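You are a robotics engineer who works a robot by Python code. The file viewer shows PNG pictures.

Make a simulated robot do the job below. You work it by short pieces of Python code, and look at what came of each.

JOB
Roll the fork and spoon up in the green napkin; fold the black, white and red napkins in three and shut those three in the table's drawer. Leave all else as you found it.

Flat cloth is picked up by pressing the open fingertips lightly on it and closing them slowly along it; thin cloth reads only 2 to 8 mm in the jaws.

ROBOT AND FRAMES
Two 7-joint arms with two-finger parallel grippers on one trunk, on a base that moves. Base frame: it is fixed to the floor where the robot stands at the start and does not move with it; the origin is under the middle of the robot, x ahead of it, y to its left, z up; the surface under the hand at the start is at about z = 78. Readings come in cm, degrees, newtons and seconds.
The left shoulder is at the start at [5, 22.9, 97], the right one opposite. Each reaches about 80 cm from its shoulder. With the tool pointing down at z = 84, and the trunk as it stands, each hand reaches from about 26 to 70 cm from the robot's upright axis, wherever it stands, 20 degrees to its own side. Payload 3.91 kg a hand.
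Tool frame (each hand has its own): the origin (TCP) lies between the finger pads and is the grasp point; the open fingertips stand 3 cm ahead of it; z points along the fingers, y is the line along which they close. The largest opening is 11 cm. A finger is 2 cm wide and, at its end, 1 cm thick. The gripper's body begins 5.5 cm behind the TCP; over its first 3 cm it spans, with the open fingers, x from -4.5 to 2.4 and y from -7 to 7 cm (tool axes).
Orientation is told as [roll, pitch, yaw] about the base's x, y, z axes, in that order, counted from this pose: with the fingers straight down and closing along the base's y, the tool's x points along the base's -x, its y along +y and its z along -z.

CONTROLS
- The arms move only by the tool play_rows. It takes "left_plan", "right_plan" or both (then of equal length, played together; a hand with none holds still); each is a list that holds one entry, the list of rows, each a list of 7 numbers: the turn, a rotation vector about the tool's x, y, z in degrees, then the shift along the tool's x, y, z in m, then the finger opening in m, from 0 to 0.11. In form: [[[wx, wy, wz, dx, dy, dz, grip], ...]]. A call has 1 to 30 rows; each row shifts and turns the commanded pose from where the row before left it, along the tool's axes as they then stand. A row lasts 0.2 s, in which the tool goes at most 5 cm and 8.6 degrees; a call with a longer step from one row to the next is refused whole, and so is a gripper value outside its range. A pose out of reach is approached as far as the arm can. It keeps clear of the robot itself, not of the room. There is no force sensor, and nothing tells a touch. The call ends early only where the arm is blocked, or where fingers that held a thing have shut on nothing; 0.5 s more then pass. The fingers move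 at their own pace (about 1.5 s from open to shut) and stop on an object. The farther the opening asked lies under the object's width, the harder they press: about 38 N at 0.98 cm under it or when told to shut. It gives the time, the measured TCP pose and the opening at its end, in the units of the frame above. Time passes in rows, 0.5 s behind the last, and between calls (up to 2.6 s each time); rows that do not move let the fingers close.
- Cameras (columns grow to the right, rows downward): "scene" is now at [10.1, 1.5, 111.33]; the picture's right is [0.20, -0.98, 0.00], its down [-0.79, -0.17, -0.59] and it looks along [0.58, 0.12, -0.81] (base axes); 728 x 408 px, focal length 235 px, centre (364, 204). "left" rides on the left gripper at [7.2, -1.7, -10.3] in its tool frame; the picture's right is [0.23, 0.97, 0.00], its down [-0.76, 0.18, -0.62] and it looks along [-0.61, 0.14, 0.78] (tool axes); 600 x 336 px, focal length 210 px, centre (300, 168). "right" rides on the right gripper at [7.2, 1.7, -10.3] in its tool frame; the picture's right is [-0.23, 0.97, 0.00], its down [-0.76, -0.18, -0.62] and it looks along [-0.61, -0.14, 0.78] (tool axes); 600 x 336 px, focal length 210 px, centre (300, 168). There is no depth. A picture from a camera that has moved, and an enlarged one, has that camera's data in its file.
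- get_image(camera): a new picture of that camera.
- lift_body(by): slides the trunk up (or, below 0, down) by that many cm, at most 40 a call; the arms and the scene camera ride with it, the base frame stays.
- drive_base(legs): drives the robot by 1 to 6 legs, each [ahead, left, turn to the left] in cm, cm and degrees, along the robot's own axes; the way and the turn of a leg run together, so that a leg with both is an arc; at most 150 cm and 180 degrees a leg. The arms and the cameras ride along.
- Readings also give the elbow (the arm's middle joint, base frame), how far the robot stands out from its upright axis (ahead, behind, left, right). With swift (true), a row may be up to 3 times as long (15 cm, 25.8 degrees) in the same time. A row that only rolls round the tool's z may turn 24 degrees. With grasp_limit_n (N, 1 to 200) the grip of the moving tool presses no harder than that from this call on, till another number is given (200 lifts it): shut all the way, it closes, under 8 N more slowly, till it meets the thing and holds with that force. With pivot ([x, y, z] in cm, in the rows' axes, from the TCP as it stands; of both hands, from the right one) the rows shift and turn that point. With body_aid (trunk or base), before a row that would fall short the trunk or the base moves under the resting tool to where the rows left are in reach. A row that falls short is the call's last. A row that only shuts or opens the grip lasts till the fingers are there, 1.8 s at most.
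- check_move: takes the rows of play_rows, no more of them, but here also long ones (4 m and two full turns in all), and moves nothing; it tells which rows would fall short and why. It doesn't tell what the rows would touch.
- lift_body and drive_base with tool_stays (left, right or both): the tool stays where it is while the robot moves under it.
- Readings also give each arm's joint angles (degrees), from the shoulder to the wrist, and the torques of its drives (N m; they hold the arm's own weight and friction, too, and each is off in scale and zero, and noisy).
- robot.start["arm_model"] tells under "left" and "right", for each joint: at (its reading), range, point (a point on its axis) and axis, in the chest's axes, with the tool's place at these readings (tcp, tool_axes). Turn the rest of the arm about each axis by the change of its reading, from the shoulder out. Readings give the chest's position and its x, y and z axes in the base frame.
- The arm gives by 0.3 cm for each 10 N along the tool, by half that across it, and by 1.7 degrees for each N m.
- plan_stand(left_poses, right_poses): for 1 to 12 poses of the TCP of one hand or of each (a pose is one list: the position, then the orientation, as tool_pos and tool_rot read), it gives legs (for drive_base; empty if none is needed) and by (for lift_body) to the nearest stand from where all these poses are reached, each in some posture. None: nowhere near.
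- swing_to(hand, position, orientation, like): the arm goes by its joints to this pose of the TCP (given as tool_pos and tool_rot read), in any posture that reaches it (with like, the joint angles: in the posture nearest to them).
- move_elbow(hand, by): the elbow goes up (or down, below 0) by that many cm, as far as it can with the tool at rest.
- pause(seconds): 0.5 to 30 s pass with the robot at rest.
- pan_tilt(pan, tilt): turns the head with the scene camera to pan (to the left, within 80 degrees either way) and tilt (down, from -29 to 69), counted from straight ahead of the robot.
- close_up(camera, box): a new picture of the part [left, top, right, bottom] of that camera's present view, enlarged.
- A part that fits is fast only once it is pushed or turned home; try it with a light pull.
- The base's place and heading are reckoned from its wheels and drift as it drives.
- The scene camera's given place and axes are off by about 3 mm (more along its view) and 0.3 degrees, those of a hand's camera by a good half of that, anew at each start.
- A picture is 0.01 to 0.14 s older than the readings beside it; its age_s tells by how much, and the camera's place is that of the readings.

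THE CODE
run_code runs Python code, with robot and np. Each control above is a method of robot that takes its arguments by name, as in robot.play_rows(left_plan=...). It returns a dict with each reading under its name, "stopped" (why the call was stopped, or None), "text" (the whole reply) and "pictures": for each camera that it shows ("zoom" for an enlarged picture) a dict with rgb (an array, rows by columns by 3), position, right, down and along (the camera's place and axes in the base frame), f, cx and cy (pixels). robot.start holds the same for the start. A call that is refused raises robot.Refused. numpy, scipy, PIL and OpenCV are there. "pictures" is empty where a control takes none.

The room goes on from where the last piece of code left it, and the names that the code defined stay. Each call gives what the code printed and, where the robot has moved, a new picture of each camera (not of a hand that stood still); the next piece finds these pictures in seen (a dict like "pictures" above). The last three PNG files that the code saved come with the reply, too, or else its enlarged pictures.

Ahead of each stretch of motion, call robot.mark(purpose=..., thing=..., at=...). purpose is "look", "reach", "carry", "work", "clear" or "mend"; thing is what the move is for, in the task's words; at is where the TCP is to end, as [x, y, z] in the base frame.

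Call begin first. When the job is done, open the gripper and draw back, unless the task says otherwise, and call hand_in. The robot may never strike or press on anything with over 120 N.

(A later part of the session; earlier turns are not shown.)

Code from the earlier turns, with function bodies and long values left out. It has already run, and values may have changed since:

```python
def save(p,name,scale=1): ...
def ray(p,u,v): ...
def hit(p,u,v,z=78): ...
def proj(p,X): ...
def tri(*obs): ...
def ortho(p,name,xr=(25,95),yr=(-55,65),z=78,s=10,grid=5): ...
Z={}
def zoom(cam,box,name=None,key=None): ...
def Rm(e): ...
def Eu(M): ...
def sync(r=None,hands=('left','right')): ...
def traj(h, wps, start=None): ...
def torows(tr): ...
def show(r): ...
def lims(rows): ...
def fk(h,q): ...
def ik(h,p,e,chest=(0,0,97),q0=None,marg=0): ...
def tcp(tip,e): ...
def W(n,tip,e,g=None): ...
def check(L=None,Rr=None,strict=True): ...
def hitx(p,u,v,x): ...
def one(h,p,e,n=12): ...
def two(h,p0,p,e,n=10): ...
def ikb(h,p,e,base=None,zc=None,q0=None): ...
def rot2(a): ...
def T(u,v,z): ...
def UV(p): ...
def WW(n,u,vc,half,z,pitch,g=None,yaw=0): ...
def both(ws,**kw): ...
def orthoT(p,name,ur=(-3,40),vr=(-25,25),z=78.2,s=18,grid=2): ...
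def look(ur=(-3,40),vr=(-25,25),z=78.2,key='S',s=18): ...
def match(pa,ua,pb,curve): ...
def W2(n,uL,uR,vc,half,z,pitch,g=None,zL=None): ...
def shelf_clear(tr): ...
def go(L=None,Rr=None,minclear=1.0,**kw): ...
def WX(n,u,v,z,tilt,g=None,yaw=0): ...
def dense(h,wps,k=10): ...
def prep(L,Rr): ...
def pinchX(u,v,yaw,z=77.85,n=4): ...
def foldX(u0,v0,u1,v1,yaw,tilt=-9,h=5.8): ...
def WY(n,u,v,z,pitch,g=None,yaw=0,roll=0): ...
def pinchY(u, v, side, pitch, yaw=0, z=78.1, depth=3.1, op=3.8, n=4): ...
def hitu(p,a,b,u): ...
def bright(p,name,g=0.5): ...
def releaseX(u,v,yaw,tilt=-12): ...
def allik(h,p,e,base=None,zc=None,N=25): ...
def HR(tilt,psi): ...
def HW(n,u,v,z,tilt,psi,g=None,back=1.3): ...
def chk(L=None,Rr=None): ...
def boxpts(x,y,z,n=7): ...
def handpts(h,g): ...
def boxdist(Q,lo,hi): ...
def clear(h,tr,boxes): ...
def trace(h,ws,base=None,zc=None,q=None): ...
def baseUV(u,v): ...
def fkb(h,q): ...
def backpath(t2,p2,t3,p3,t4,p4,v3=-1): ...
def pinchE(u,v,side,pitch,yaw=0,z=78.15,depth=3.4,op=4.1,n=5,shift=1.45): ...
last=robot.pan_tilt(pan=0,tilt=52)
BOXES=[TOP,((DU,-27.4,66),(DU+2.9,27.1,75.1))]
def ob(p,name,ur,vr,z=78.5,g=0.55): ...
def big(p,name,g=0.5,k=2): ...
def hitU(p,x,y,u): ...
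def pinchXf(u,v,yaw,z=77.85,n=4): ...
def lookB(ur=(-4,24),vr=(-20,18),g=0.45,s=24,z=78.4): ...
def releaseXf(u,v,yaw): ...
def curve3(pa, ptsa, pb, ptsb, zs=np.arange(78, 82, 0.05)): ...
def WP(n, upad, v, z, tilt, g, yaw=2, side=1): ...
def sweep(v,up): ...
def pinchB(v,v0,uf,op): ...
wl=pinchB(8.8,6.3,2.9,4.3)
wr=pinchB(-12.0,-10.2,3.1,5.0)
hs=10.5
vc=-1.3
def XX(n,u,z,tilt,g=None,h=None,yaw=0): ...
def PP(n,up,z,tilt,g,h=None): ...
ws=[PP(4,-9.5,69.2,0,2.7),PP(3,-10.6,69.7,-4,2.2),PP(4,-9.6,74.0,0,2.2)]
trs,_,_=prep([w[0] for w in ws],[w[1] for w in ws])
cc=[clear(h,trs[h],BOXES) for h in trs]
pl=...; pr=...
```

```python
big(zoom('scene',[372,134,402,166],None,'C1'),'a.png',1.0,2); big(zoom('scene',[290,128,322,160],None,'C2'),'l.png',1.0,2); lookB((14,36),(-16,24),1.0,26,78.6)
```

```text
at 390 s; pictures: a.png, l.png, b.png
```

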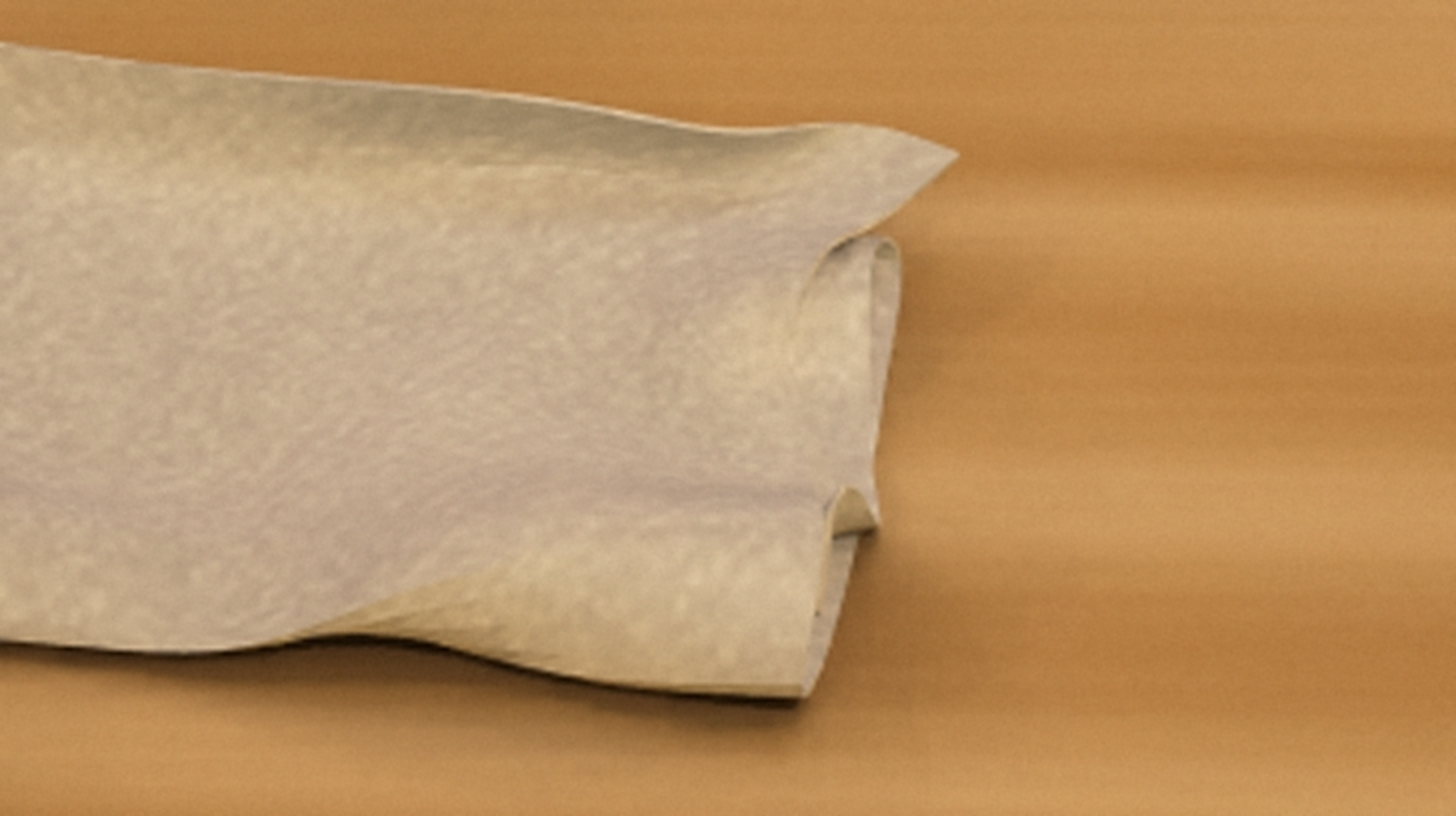

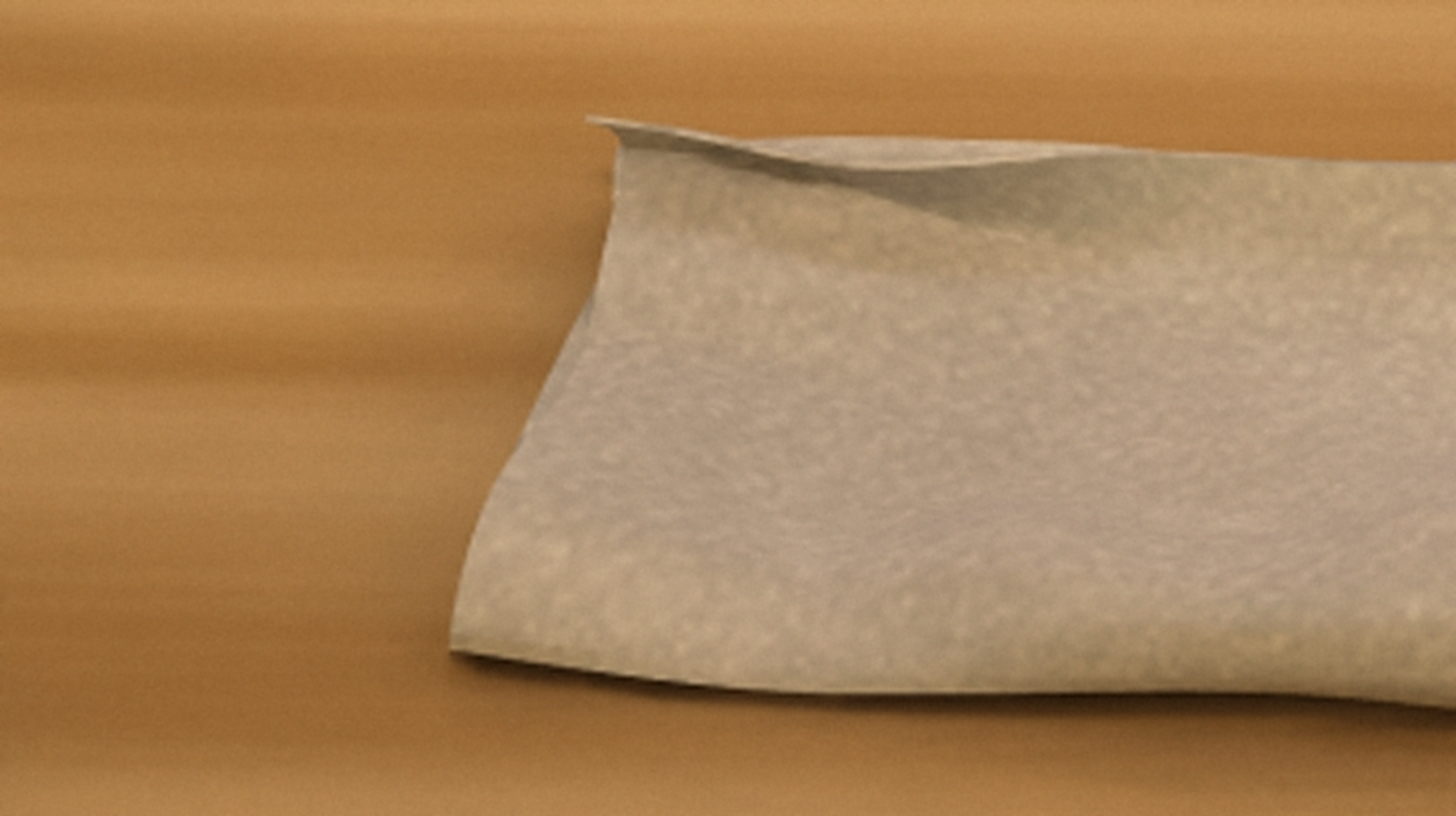

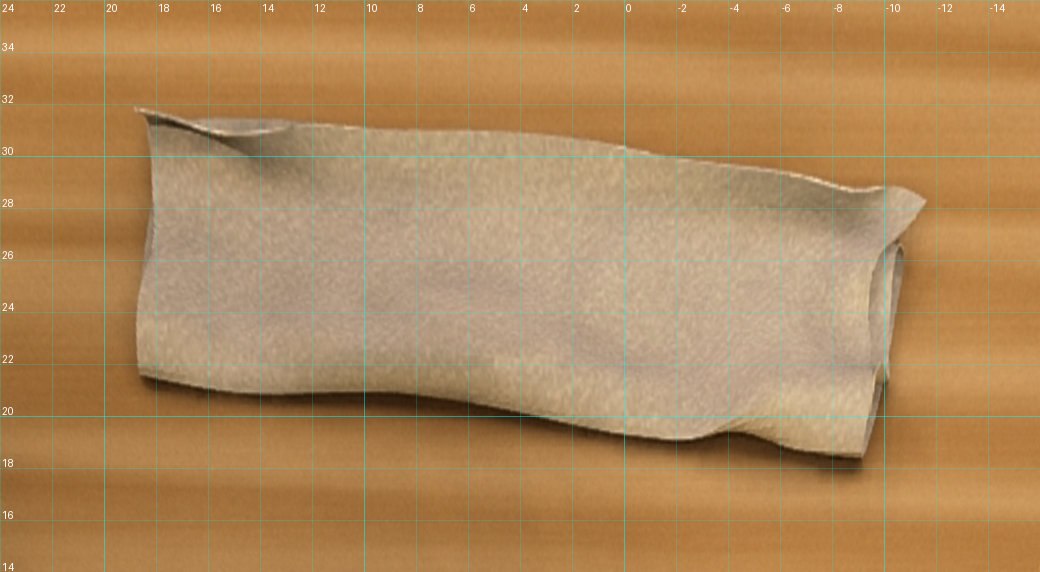

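```python
wl=[WY(4,-9,10.5,82,-2,3.0,-68),WY(5,6,14,85.5,-9,4.0,-36),WY(6,25.3,17.4,83.3,-16,4.4,-6,-3)]
wr=[WY(4,-9,-11.8,82,-2,3.0,-68),WY(5,5,-10.5,85.5,-9,4.0,-36),WY(6,22.9,-8.8,83.3,-16,4.4,-6,3)]
trs,_,_=prep(wl,wr); cc=[clear(h,trs[h],BOXES) for h in trs]; print([c.min(0) for c in cc])
robot.mark(purpose='reach',thing='white napkin',at=list(WY(1,25.3,17.4,78.2,-16)[1]))
go(wl,wr)
pl=zoom('left',[220,30,380,170],None,'L'); pr=zoom('right',[220,30,380,170],None,'R')
ob(pl,'l.png',(19,34),(12,24),78.5,1.0); ob(pr,'r.png',(16,31),(-16,-4),78.5,1.0); big(pr,'a.png',1.0)
```

```text
[array([4.8, 1.7]), array([4.8, 1.7])]
t 393.9 stopped None
  left [60.39, 25.33, 86.34] [-3.0, -16.0, -3.6] w 4.38 | cmd [60.37 25.41 86.18] [ -3.  -16.   -3.7] | q [89.4, 19.6, -101.2, 45.1, 95.3, -65.4, 18.8]
  right [58.95, -1.27, 86.19] [3.0, -15.7, -3.6] w 4.29 | cmd [59.   -1.18 86.18] [  3.  -16.   -3.7] | q [86.1, 9.0, -93.0, 49.7, -100.5, 72.0, -131.1]
at 394 s; pictures: scene, right, left, l.png, r.png, a.png
```

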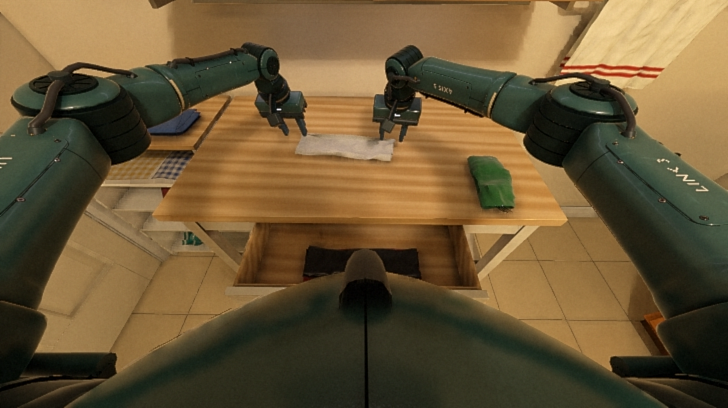

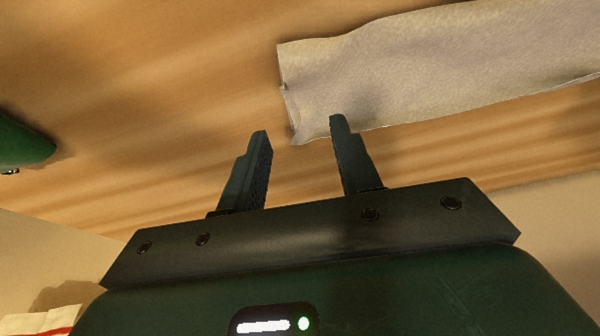

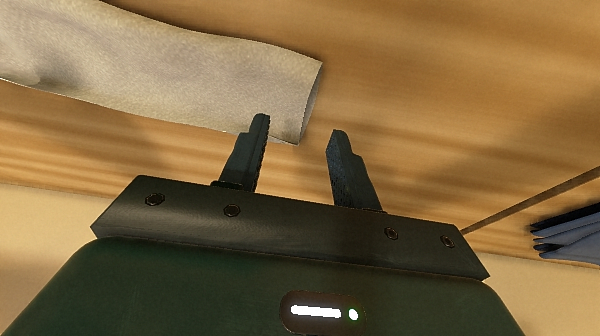

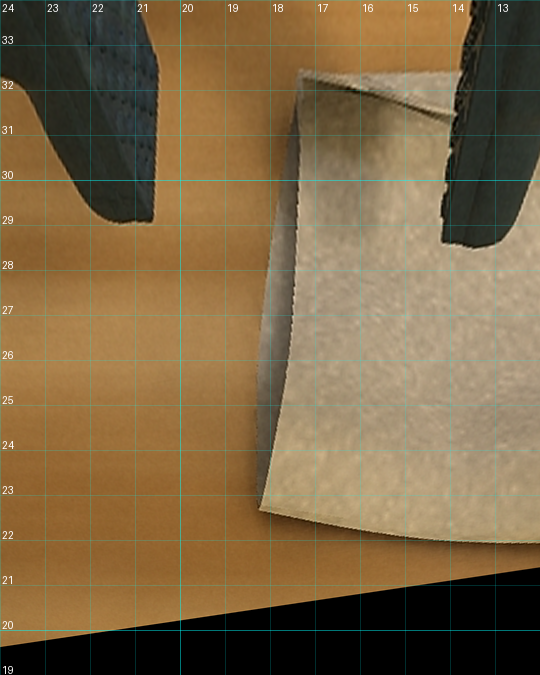

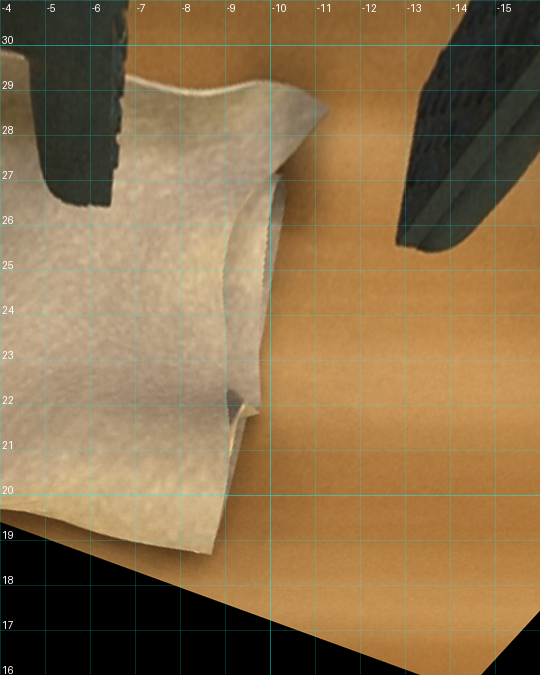

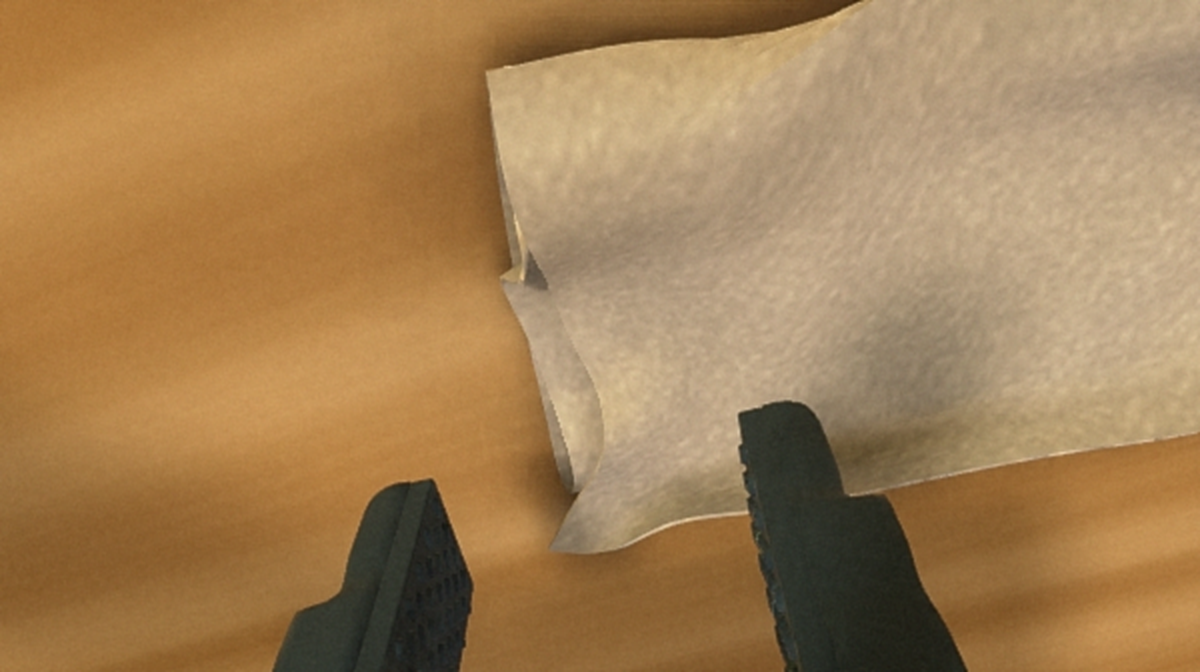

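```python
def pinchF(u,v,side,pitch,yaw,zo=78.1,depth=3.6,op=4.3,n=5):
    e1=np.array([np.cos(np.radians(yaw)),np.sin(np.radians(yaw))]);e2=np.array([-e1[1],e1[0]])
    ws=[]
    for k,g,d,r in [(n,op,depth,5),(1,op,depth,5),(4,op/2,depth-0.2,8.5),(4,0,depth-0.45,7)]:
        p=np.array([u,v])-side*(d-g/2)*e2
        ws.append(WY(k,*p,zo+(g/2+0.3)*np.sin(np.radians(r)),pitch,g,yaw,-side*r))
    return ws+[(1,None,None,None)],p
wl,pL=pinchF(26.7,18.25,1,-16,-7); wr,pR=pinchF(23.8,-9.85,-1,-16,-7,depth=3.7,op=4.4); print(pL,pR)
robot.mark(purpose='reach',thing='white napkin',at=list(wl[-2][1]))
go(wl,wr,grasp_limit_n=30)
pl=zoom('left',[180,30,400,190],None,'L'); pr=zoom('right',[200,30,420,190],None,'R'); big(pl,'l.png',1.0); big(pr,'r.png',1.0)
big(zoom('scene',[280,115,410,175],None,'S2'),'s.png',1.0)
```

```text
[26.31611157 15.12347962] [24.19607537 -6.62422501]
t 397.1 stopped None
  left [61.49, 23.25, 81.63] [-6.8, -16.3, -4.8] w 0.23 | cmd [61.5 23.4 81. ] [ -7.  -16.   -4.7] | q [82.8, 12.7, -98.8, 31.7, 99.1, -61.4, 9.1]
  right [60.12, 0.74, 81.37] [7.3, -16.0, -4.7] w 0.17 | cmd [60.19  0.86 81.  ] [  7.  -16.   -4.7] | q [80.3, 3.1, -92.0, 38.0, -99.9, 64.3, -136.3]
at 397 s; pictures: scene, right, left, l.png, r.png, s.png
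```

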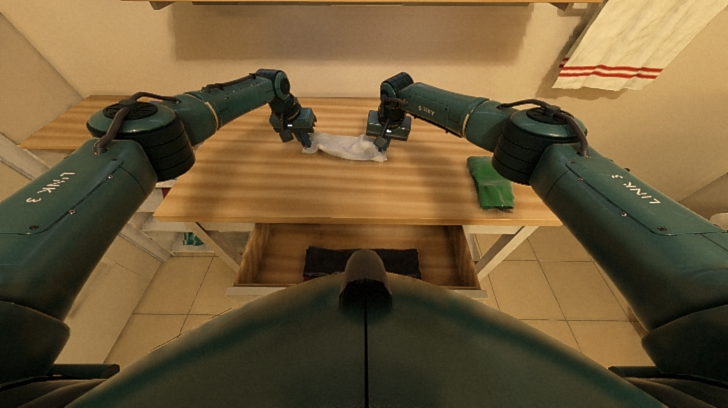

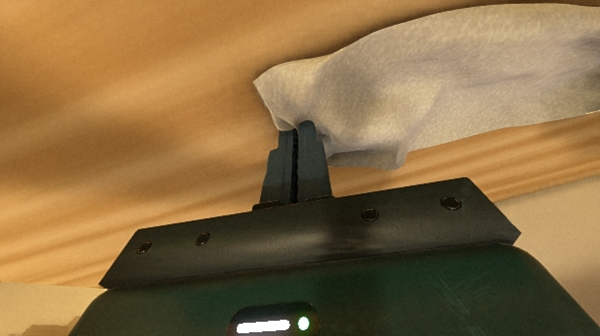

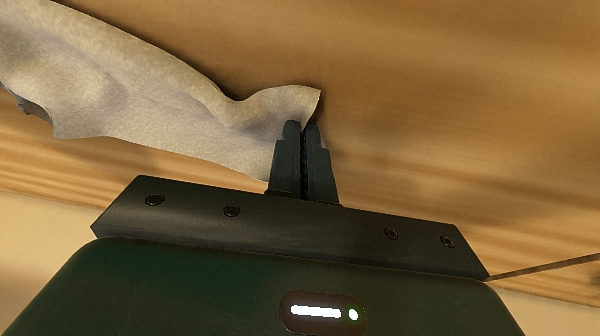

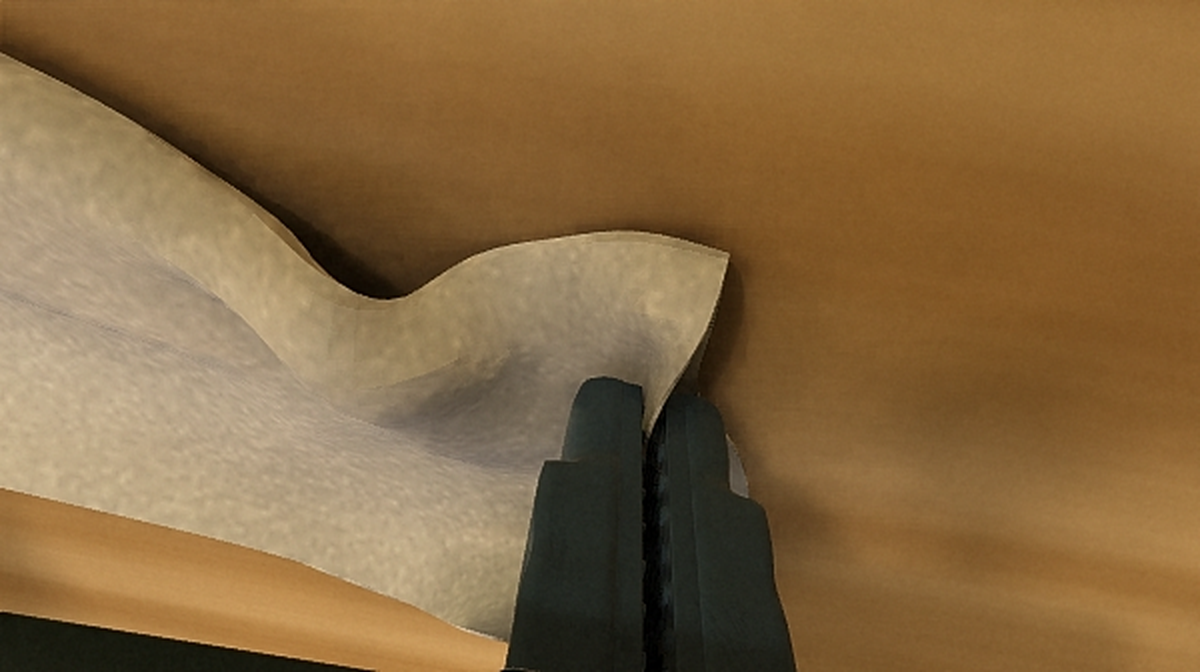

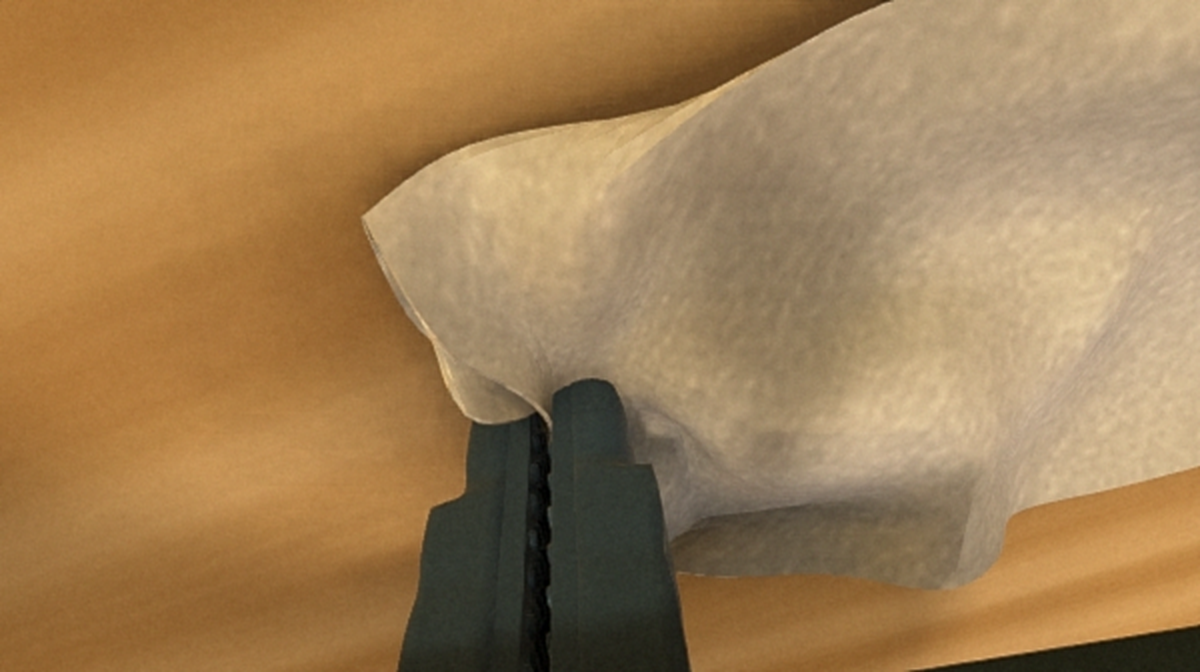

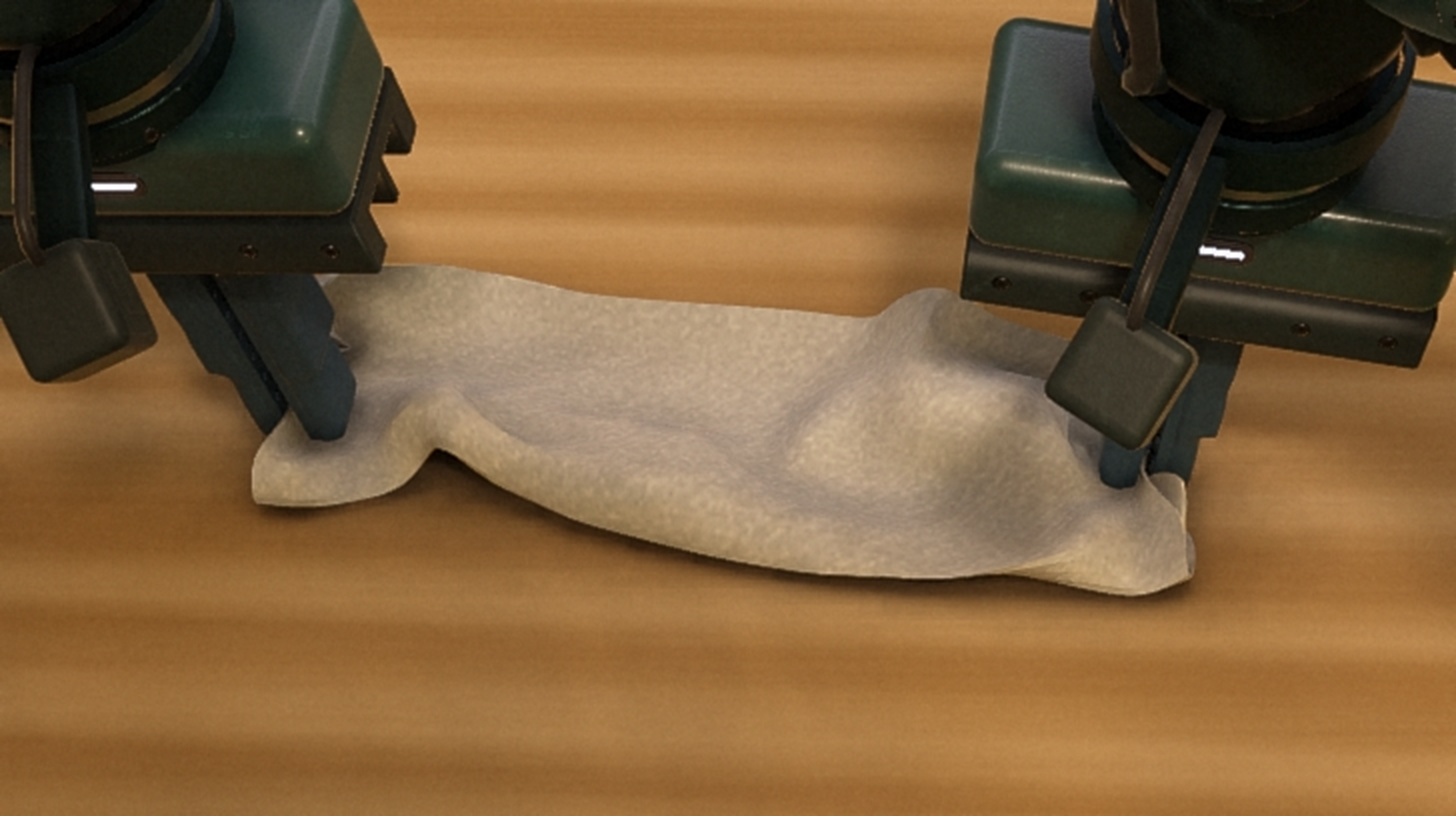

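```python
e2=np.array([np.sin(np.radians(7)),np.cos(np.radians(7))])
robot.mark(purpose='carry',thing='white napkin',at=list(T(-8.5,11,73)))
qL=pL+1.4*e2-np.array([0.3,0]); qR=pR-1.4*e2-np.array([0.3,0])
go([WY(6,*qL,80.0,-16,None,-7,-3)],[WY(6,*qR,80.0,-16,None,-7,3)])
pl=zoom('left',[180,30,400,190],None,'L'); pr=zoom('right',[200,30,420,190],None,'R'); big(pl,'l.png',1.0); big(pr,'r.png',1.0)
big(zoom('scene',[280,115,410,175],None,'S2'),'s.png',1.0)
```

```text
t 398.9 stopped None
  left [61.39, 24.46, 83.09] [-3.2, -15.8, -5.0] w 0.2 | cmd [61.29 24.57 82.88] [ -3.  -16.   -4.7] | q [85.1, 14.4, -100.5, 35.5, 96.3, -63.3, 12.8]
  right [59.8, -0.37, 82.9] [3.1, -15.8, -4.5] w 0.17 | cmd [59.79 -0.34 82.88] [  3.  -16.   -4.7] | q [82.7, 4.3, -93.7, 41.3, -101.1, 68.5, -133.3]
at 399 s; pictures: scene, right, left, l.png, r.png, s.png
```

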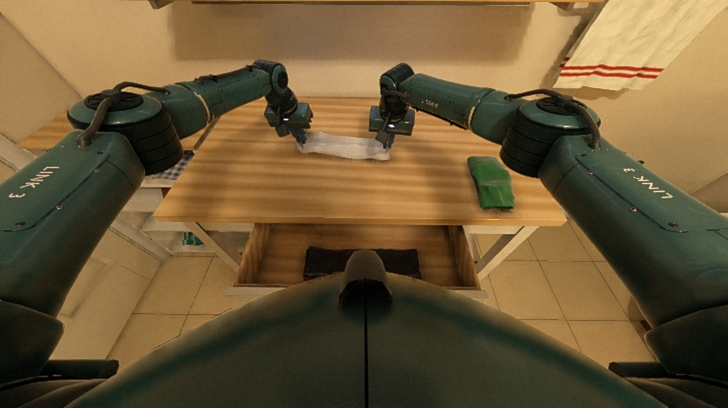

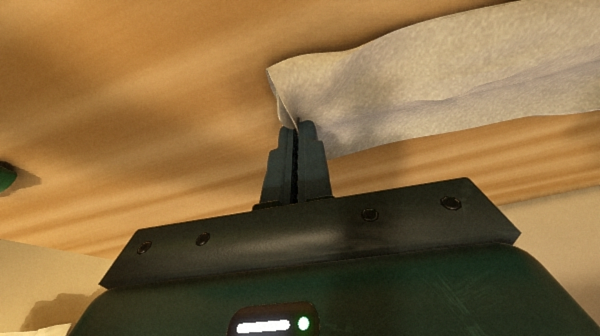

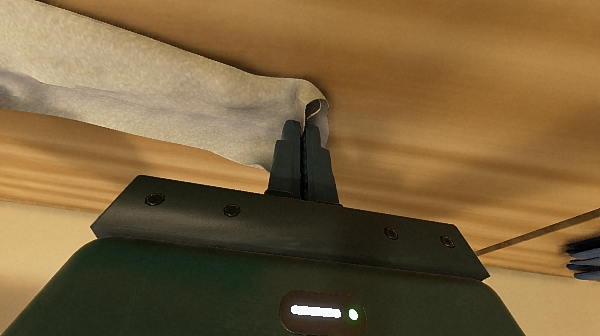

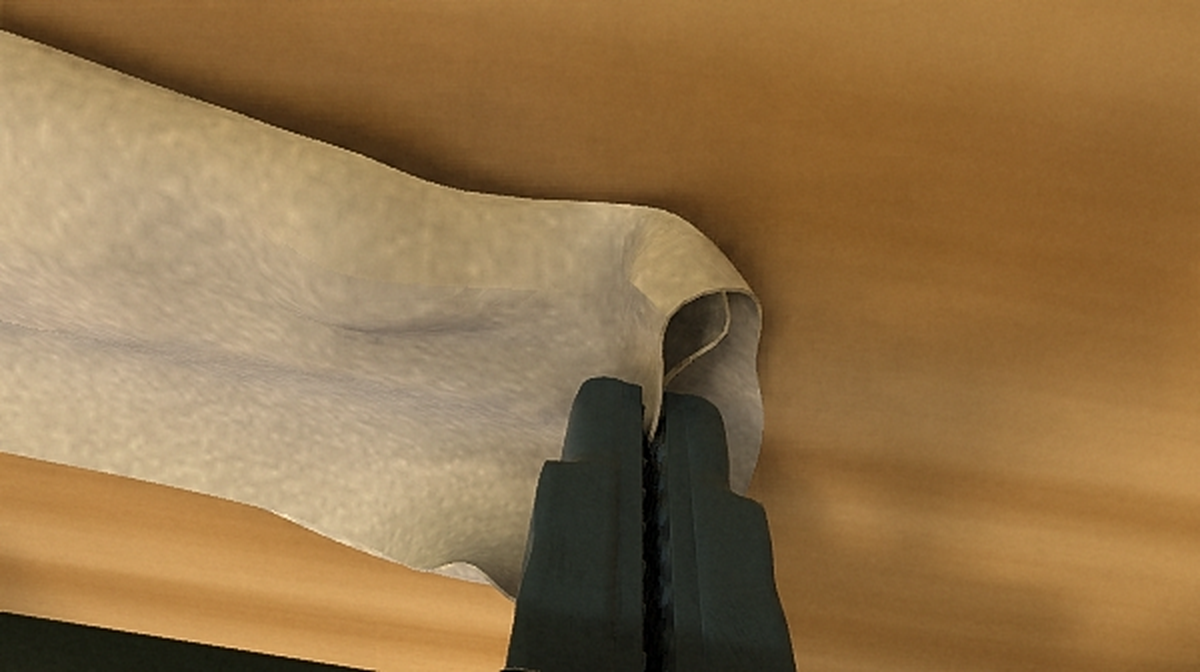

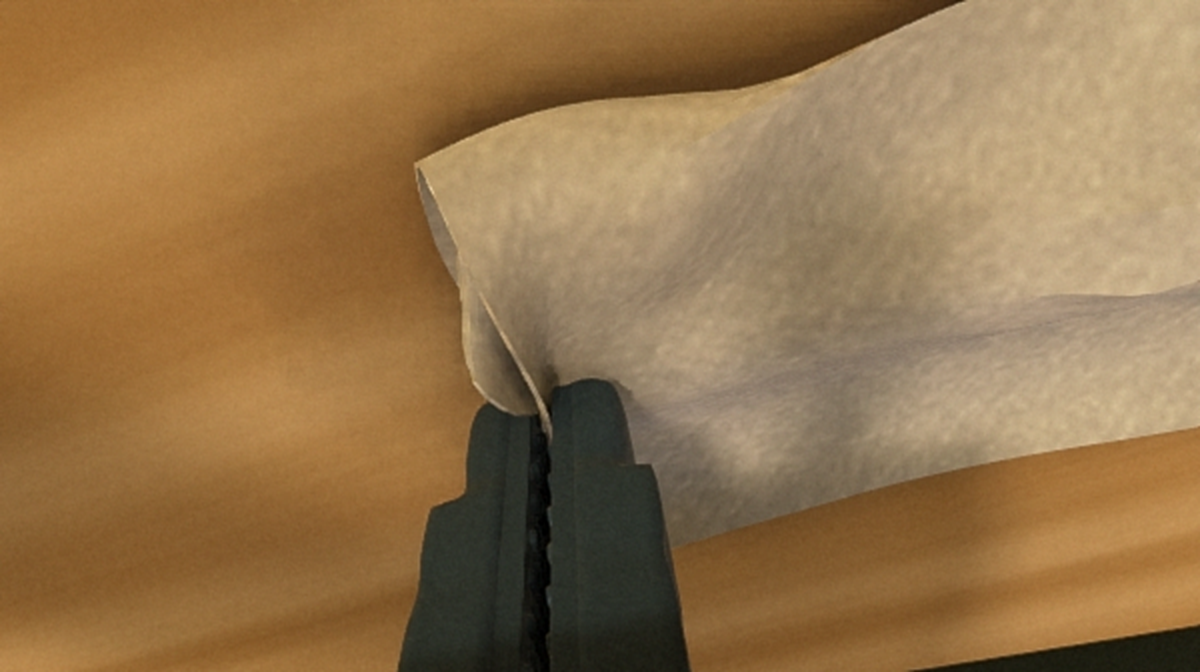

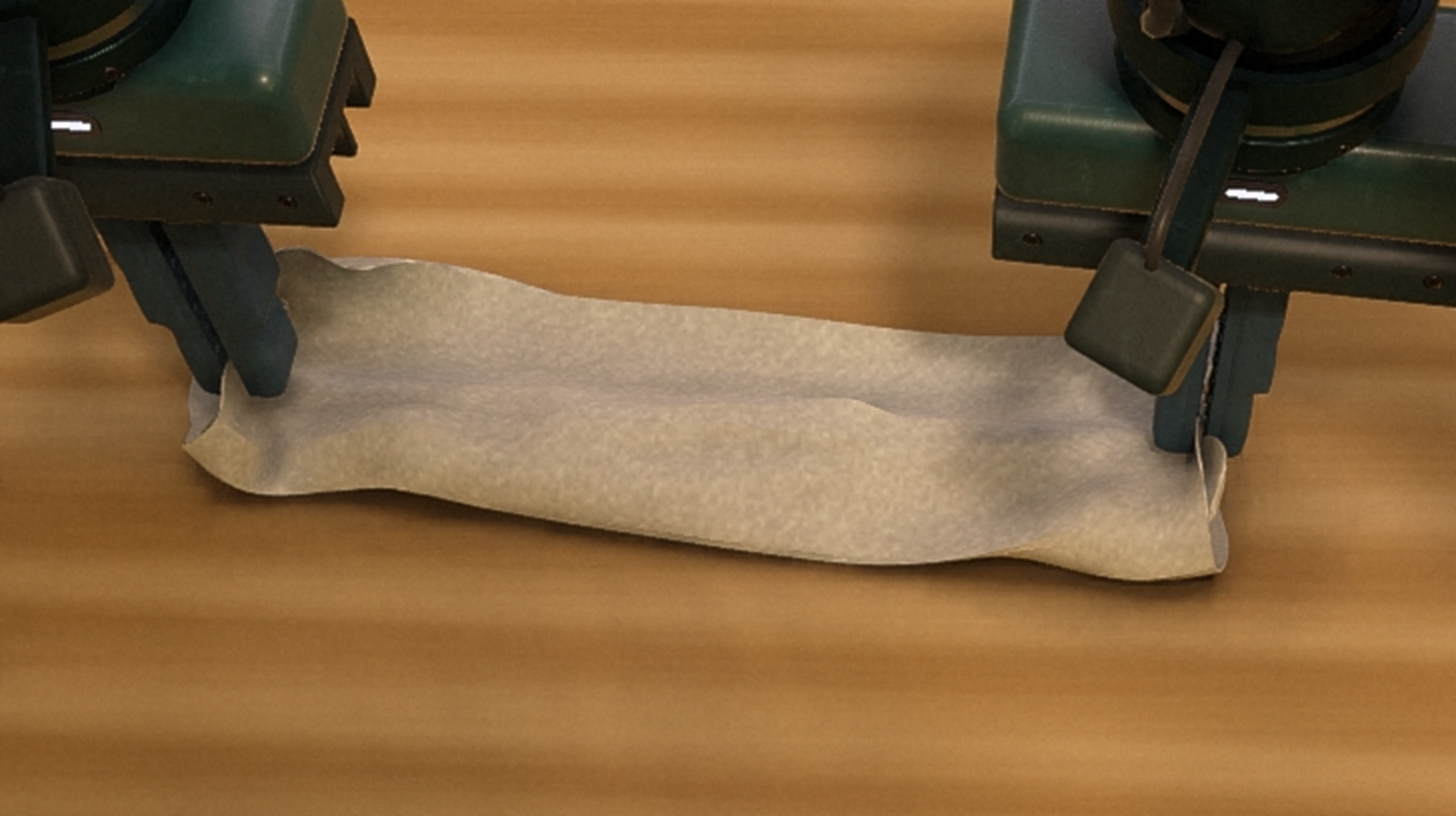

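```python
for nm,(u,v,t) in dict(L=(23.8,14.0,3),L2=(23.3,12,4),R=(21.2,-6.5,3)).items():
    w=WX(1,u,v,78.3,t,None,-6); h='left' if nm[0]=='L' else 'right'
    q0=[85,10,-100,35,98,-75,-55] if h=='left' else [80,5,-90,35,-95,82,-55]
    print(nm,ikb(h,w[1],w[2],None,None,q0)[:2],ikb(h,w[1],w[2],baseUV(-40.8,-2.0),None,q0)[:2],ikb(h,w[1],w[2],baseUV(-40.8,3.0),None,q0)[:2])
wl=[WY(3,qL[0],qL[1]+1,83,-16,4,-7),WX(10,23.5,14,82,6,4.8,-6),WX(3,23.8,14,78.3,3,4.8,-6),WX(3,24.8,14,78.3,3,0,-6)]
wr=[WY(3,qR[0],qR[1]-1,83,-16,4,-7),WX(10,21,-6.5,82,6,4.8,-6),WX(3,21.2,-6.5,78.3,3,4.8,-6),WX(3,22.6,-6.5,78.3,3,0,-6)]
print(chk(wl,wr)[0][:700]); print(UV(last['chest position']))
```

```text
L (array([  82.,   -3., -100.,    8.,   98.,  -76.,  -86.]), 0.65) (array([  84.,    8., -101.,   32.,   96.,  -76.,  -73.]), 0.0) (array([  83.,   -0., -101.,   24.,   97.,  -76.,  -72.]), 0.0)
L2 (array([  82.,   -5., -100.,    8.,   98.,  -76.,  -84.]), 0.23) (array([  85.,    9., -102.,   37.,   95.,  -74.,  -68.]), 0.0) (array([  84.,    0., -102.,   29.,   96.,  -75.,  -68.]), 0.0)
R (array([ 81., -13., -89.,   8., -95.,  78., -62.]), 0.45) (array([ 81.,  -1., -91.,  35., -97.,  80., -48.]), 0.0) (array([ 81.,   9., -91.,  44., -97.,  80., -47.]), 0.0)
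left hand would fall short: row 18, 19, 21, 22 (row 18: the arm is stretched; short by 0.4 cm and 0.0 degrees; no clear posture reaches the last pose from here; it does with the base 10.0 cm ahead and 0.0 to the left; it does with the tool turned by [-2.0, -30.0, 0.0] degrees about the base axes; with body_aid the robot looks for a place from which the rows are in reach)
right hand would fall short: row 19, 21, 22 (row 19: the arm is stretched; short by 0.5 cm and 0.0 degrees; no clear posture reaches the last pose from here; it does with the base 10.0 cm ahead and 0.0 to the left; it does with the tool turned by [20.0, -23.0, 1.0] degrees about the base axes; with body_aid the robot looks f
[-43.   -2.2 109.6]
at 399 s; pictures: scene
```

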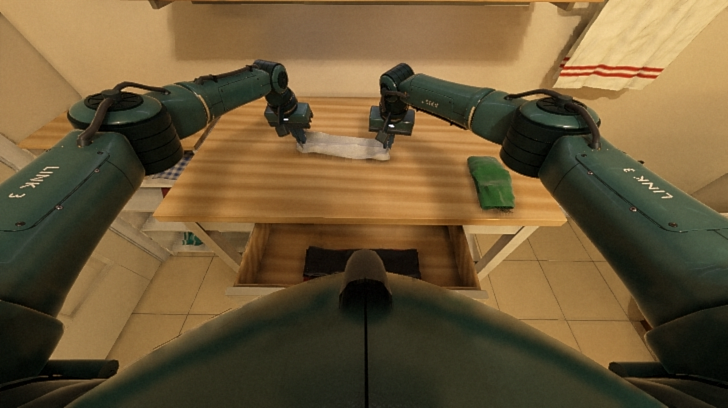

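```python
robot.mark(purpose='mend',thing='white napkin',at=list(T(23.5,14,85.5)))
wl=[WY(2,*(qL+0.2*e2),79.2,-16,None,-7,-2),WY(4,*(qL+2.0*e2),79.2,-16,3.6,-7,0),WY(2,*(qL+3.0*e2),80.0,-16,3.8,-7,0),WY(3,qL[0]-1,qL[1]+2,83.5,-13,4.2,-18),WX(9,20.8,14.2,83,3,4.8,-6)]
wr=[WY(2,*(qR-0.2*e2),79.2,-16,None,-7,2),WY(4,*(qR-2.0*e2),79.2,-16,3.6,-7,0),WY(2,*(qR-3.0*e2),80.0,-16,3.8,-7,0),WY(3,qR[0]-1,qR[1]-2,83.5,-13,4.2,-18),WX(9,18.4,-6.2,83,3,4.8,-6)]
go(wl,wr)
last=robot.drive_base(legs=[[2.4,0,0]]); sync(); show(last); print(UV(last['chest position']))
pl=zoom('left',[200,20,440,190],None,'L'); pr=zoom('right',[200,20,440,190],None,'R'); big(pl,'l.png',1.0); big(pr,'r.png',1.0); lookB((14,36),(-16,24),1.0,26,78.6)
```

```text
t 403.8 stopped None
  left [56.7, 21.71, 86.23] [2.8, 0.4, -93.9] w 4.61 | cmd [56.66 21.83 86.  ] [  3.   -0.  -93.7] | q [90.5, 12.9, -102.4, 41.5, 98.1, -79.8, -68.7]
  right [55.03, 1.24, 86.07] [3.0, 0.1, -93.8] w 4.78 | cmd [55.08  1.35 86.  ] [  3.   -0.  -93.7] | q [85.6, 2.6, -89.4, 42.7, -95.4, 84.9, -43.1]
t 404.8 stopped None
  left [59.18, 21.84, 86.19] [2.7, 0.4, -93.7] w 4.61 | cmd [59.18 21.84 86.19] [  2.7   0.4 -93.7] | q [90.5, 12.9, -102.4, 41.4, 98.2, -79.8, -68.5]
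  right [57.54, 1.39, 86.07] [3.0, 0.1, -93.6] w 4.78 | cmd [57.54  1.39 86.07] [  3.    0.1 -93.6] | q [85.6, 2.5, -89.4, 42.5, -95.4, 84.9, -43.4]
[-40.5  -2.2 109. ]
at 405 s; pictures: scene, right, left, l.png, r.png, b.png
```

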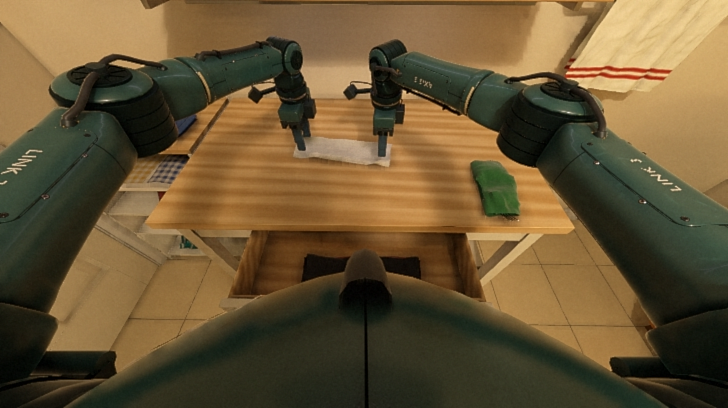

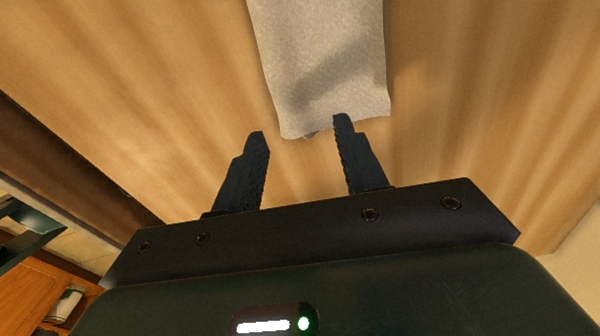

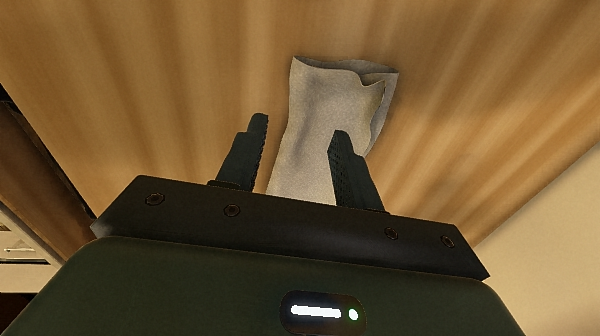

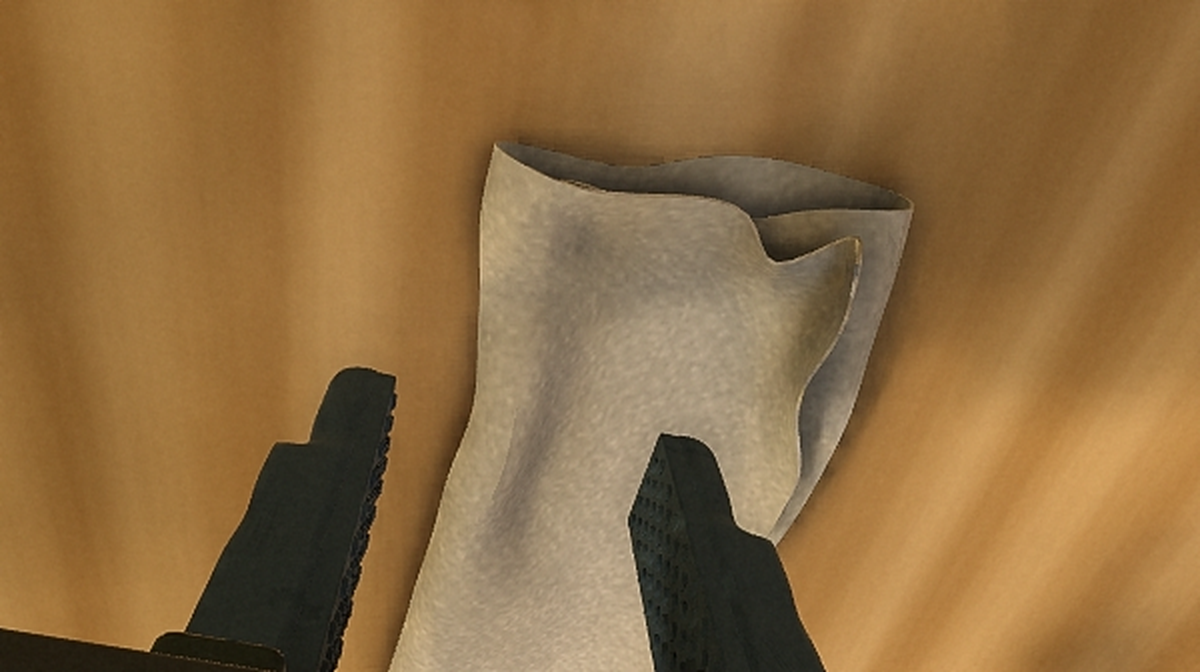

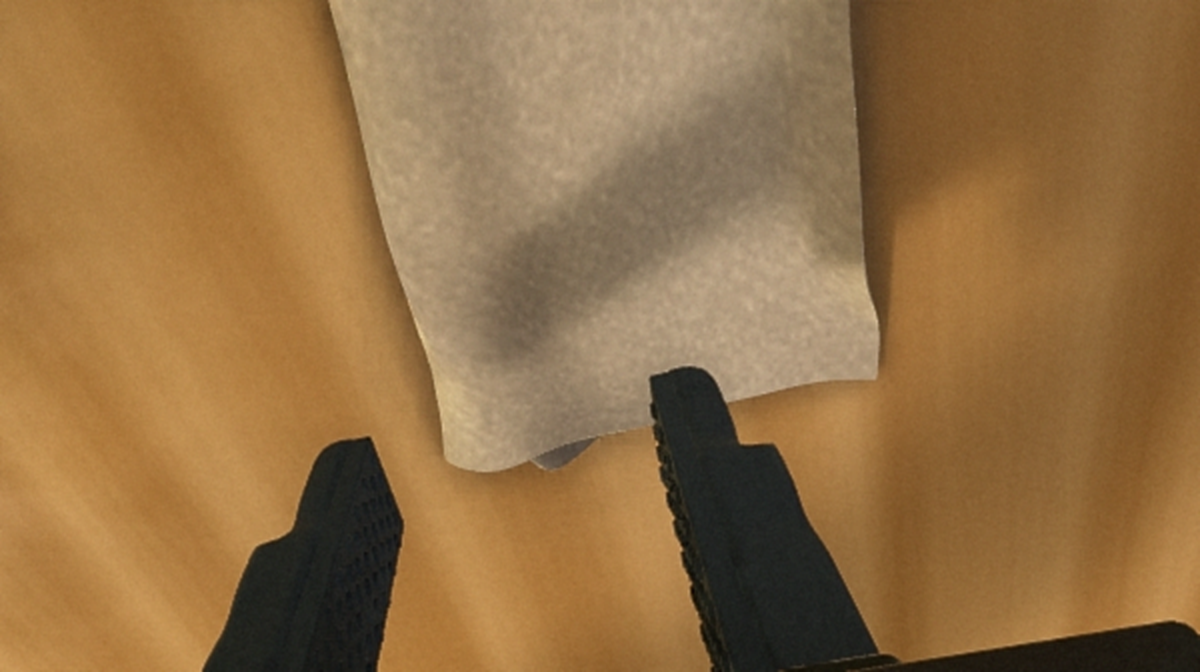

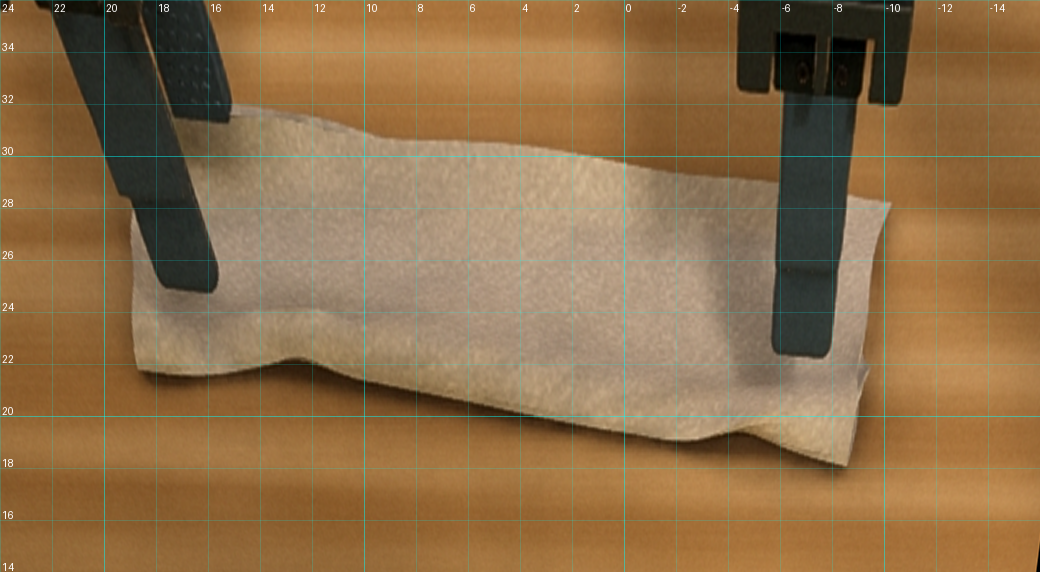

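```python
ob(Z['L'],'l.png',(19,34),(9,21),78.7,1.0); ob(Z['R'],'r.png',(16,31),(-12,0),78.7,1.0)
big(zoom('left',[280,45,360,95],None,'L2'),'a.png',1.0)
```

```text
at 405 s; pictures: l.png, r.png, a.png
```

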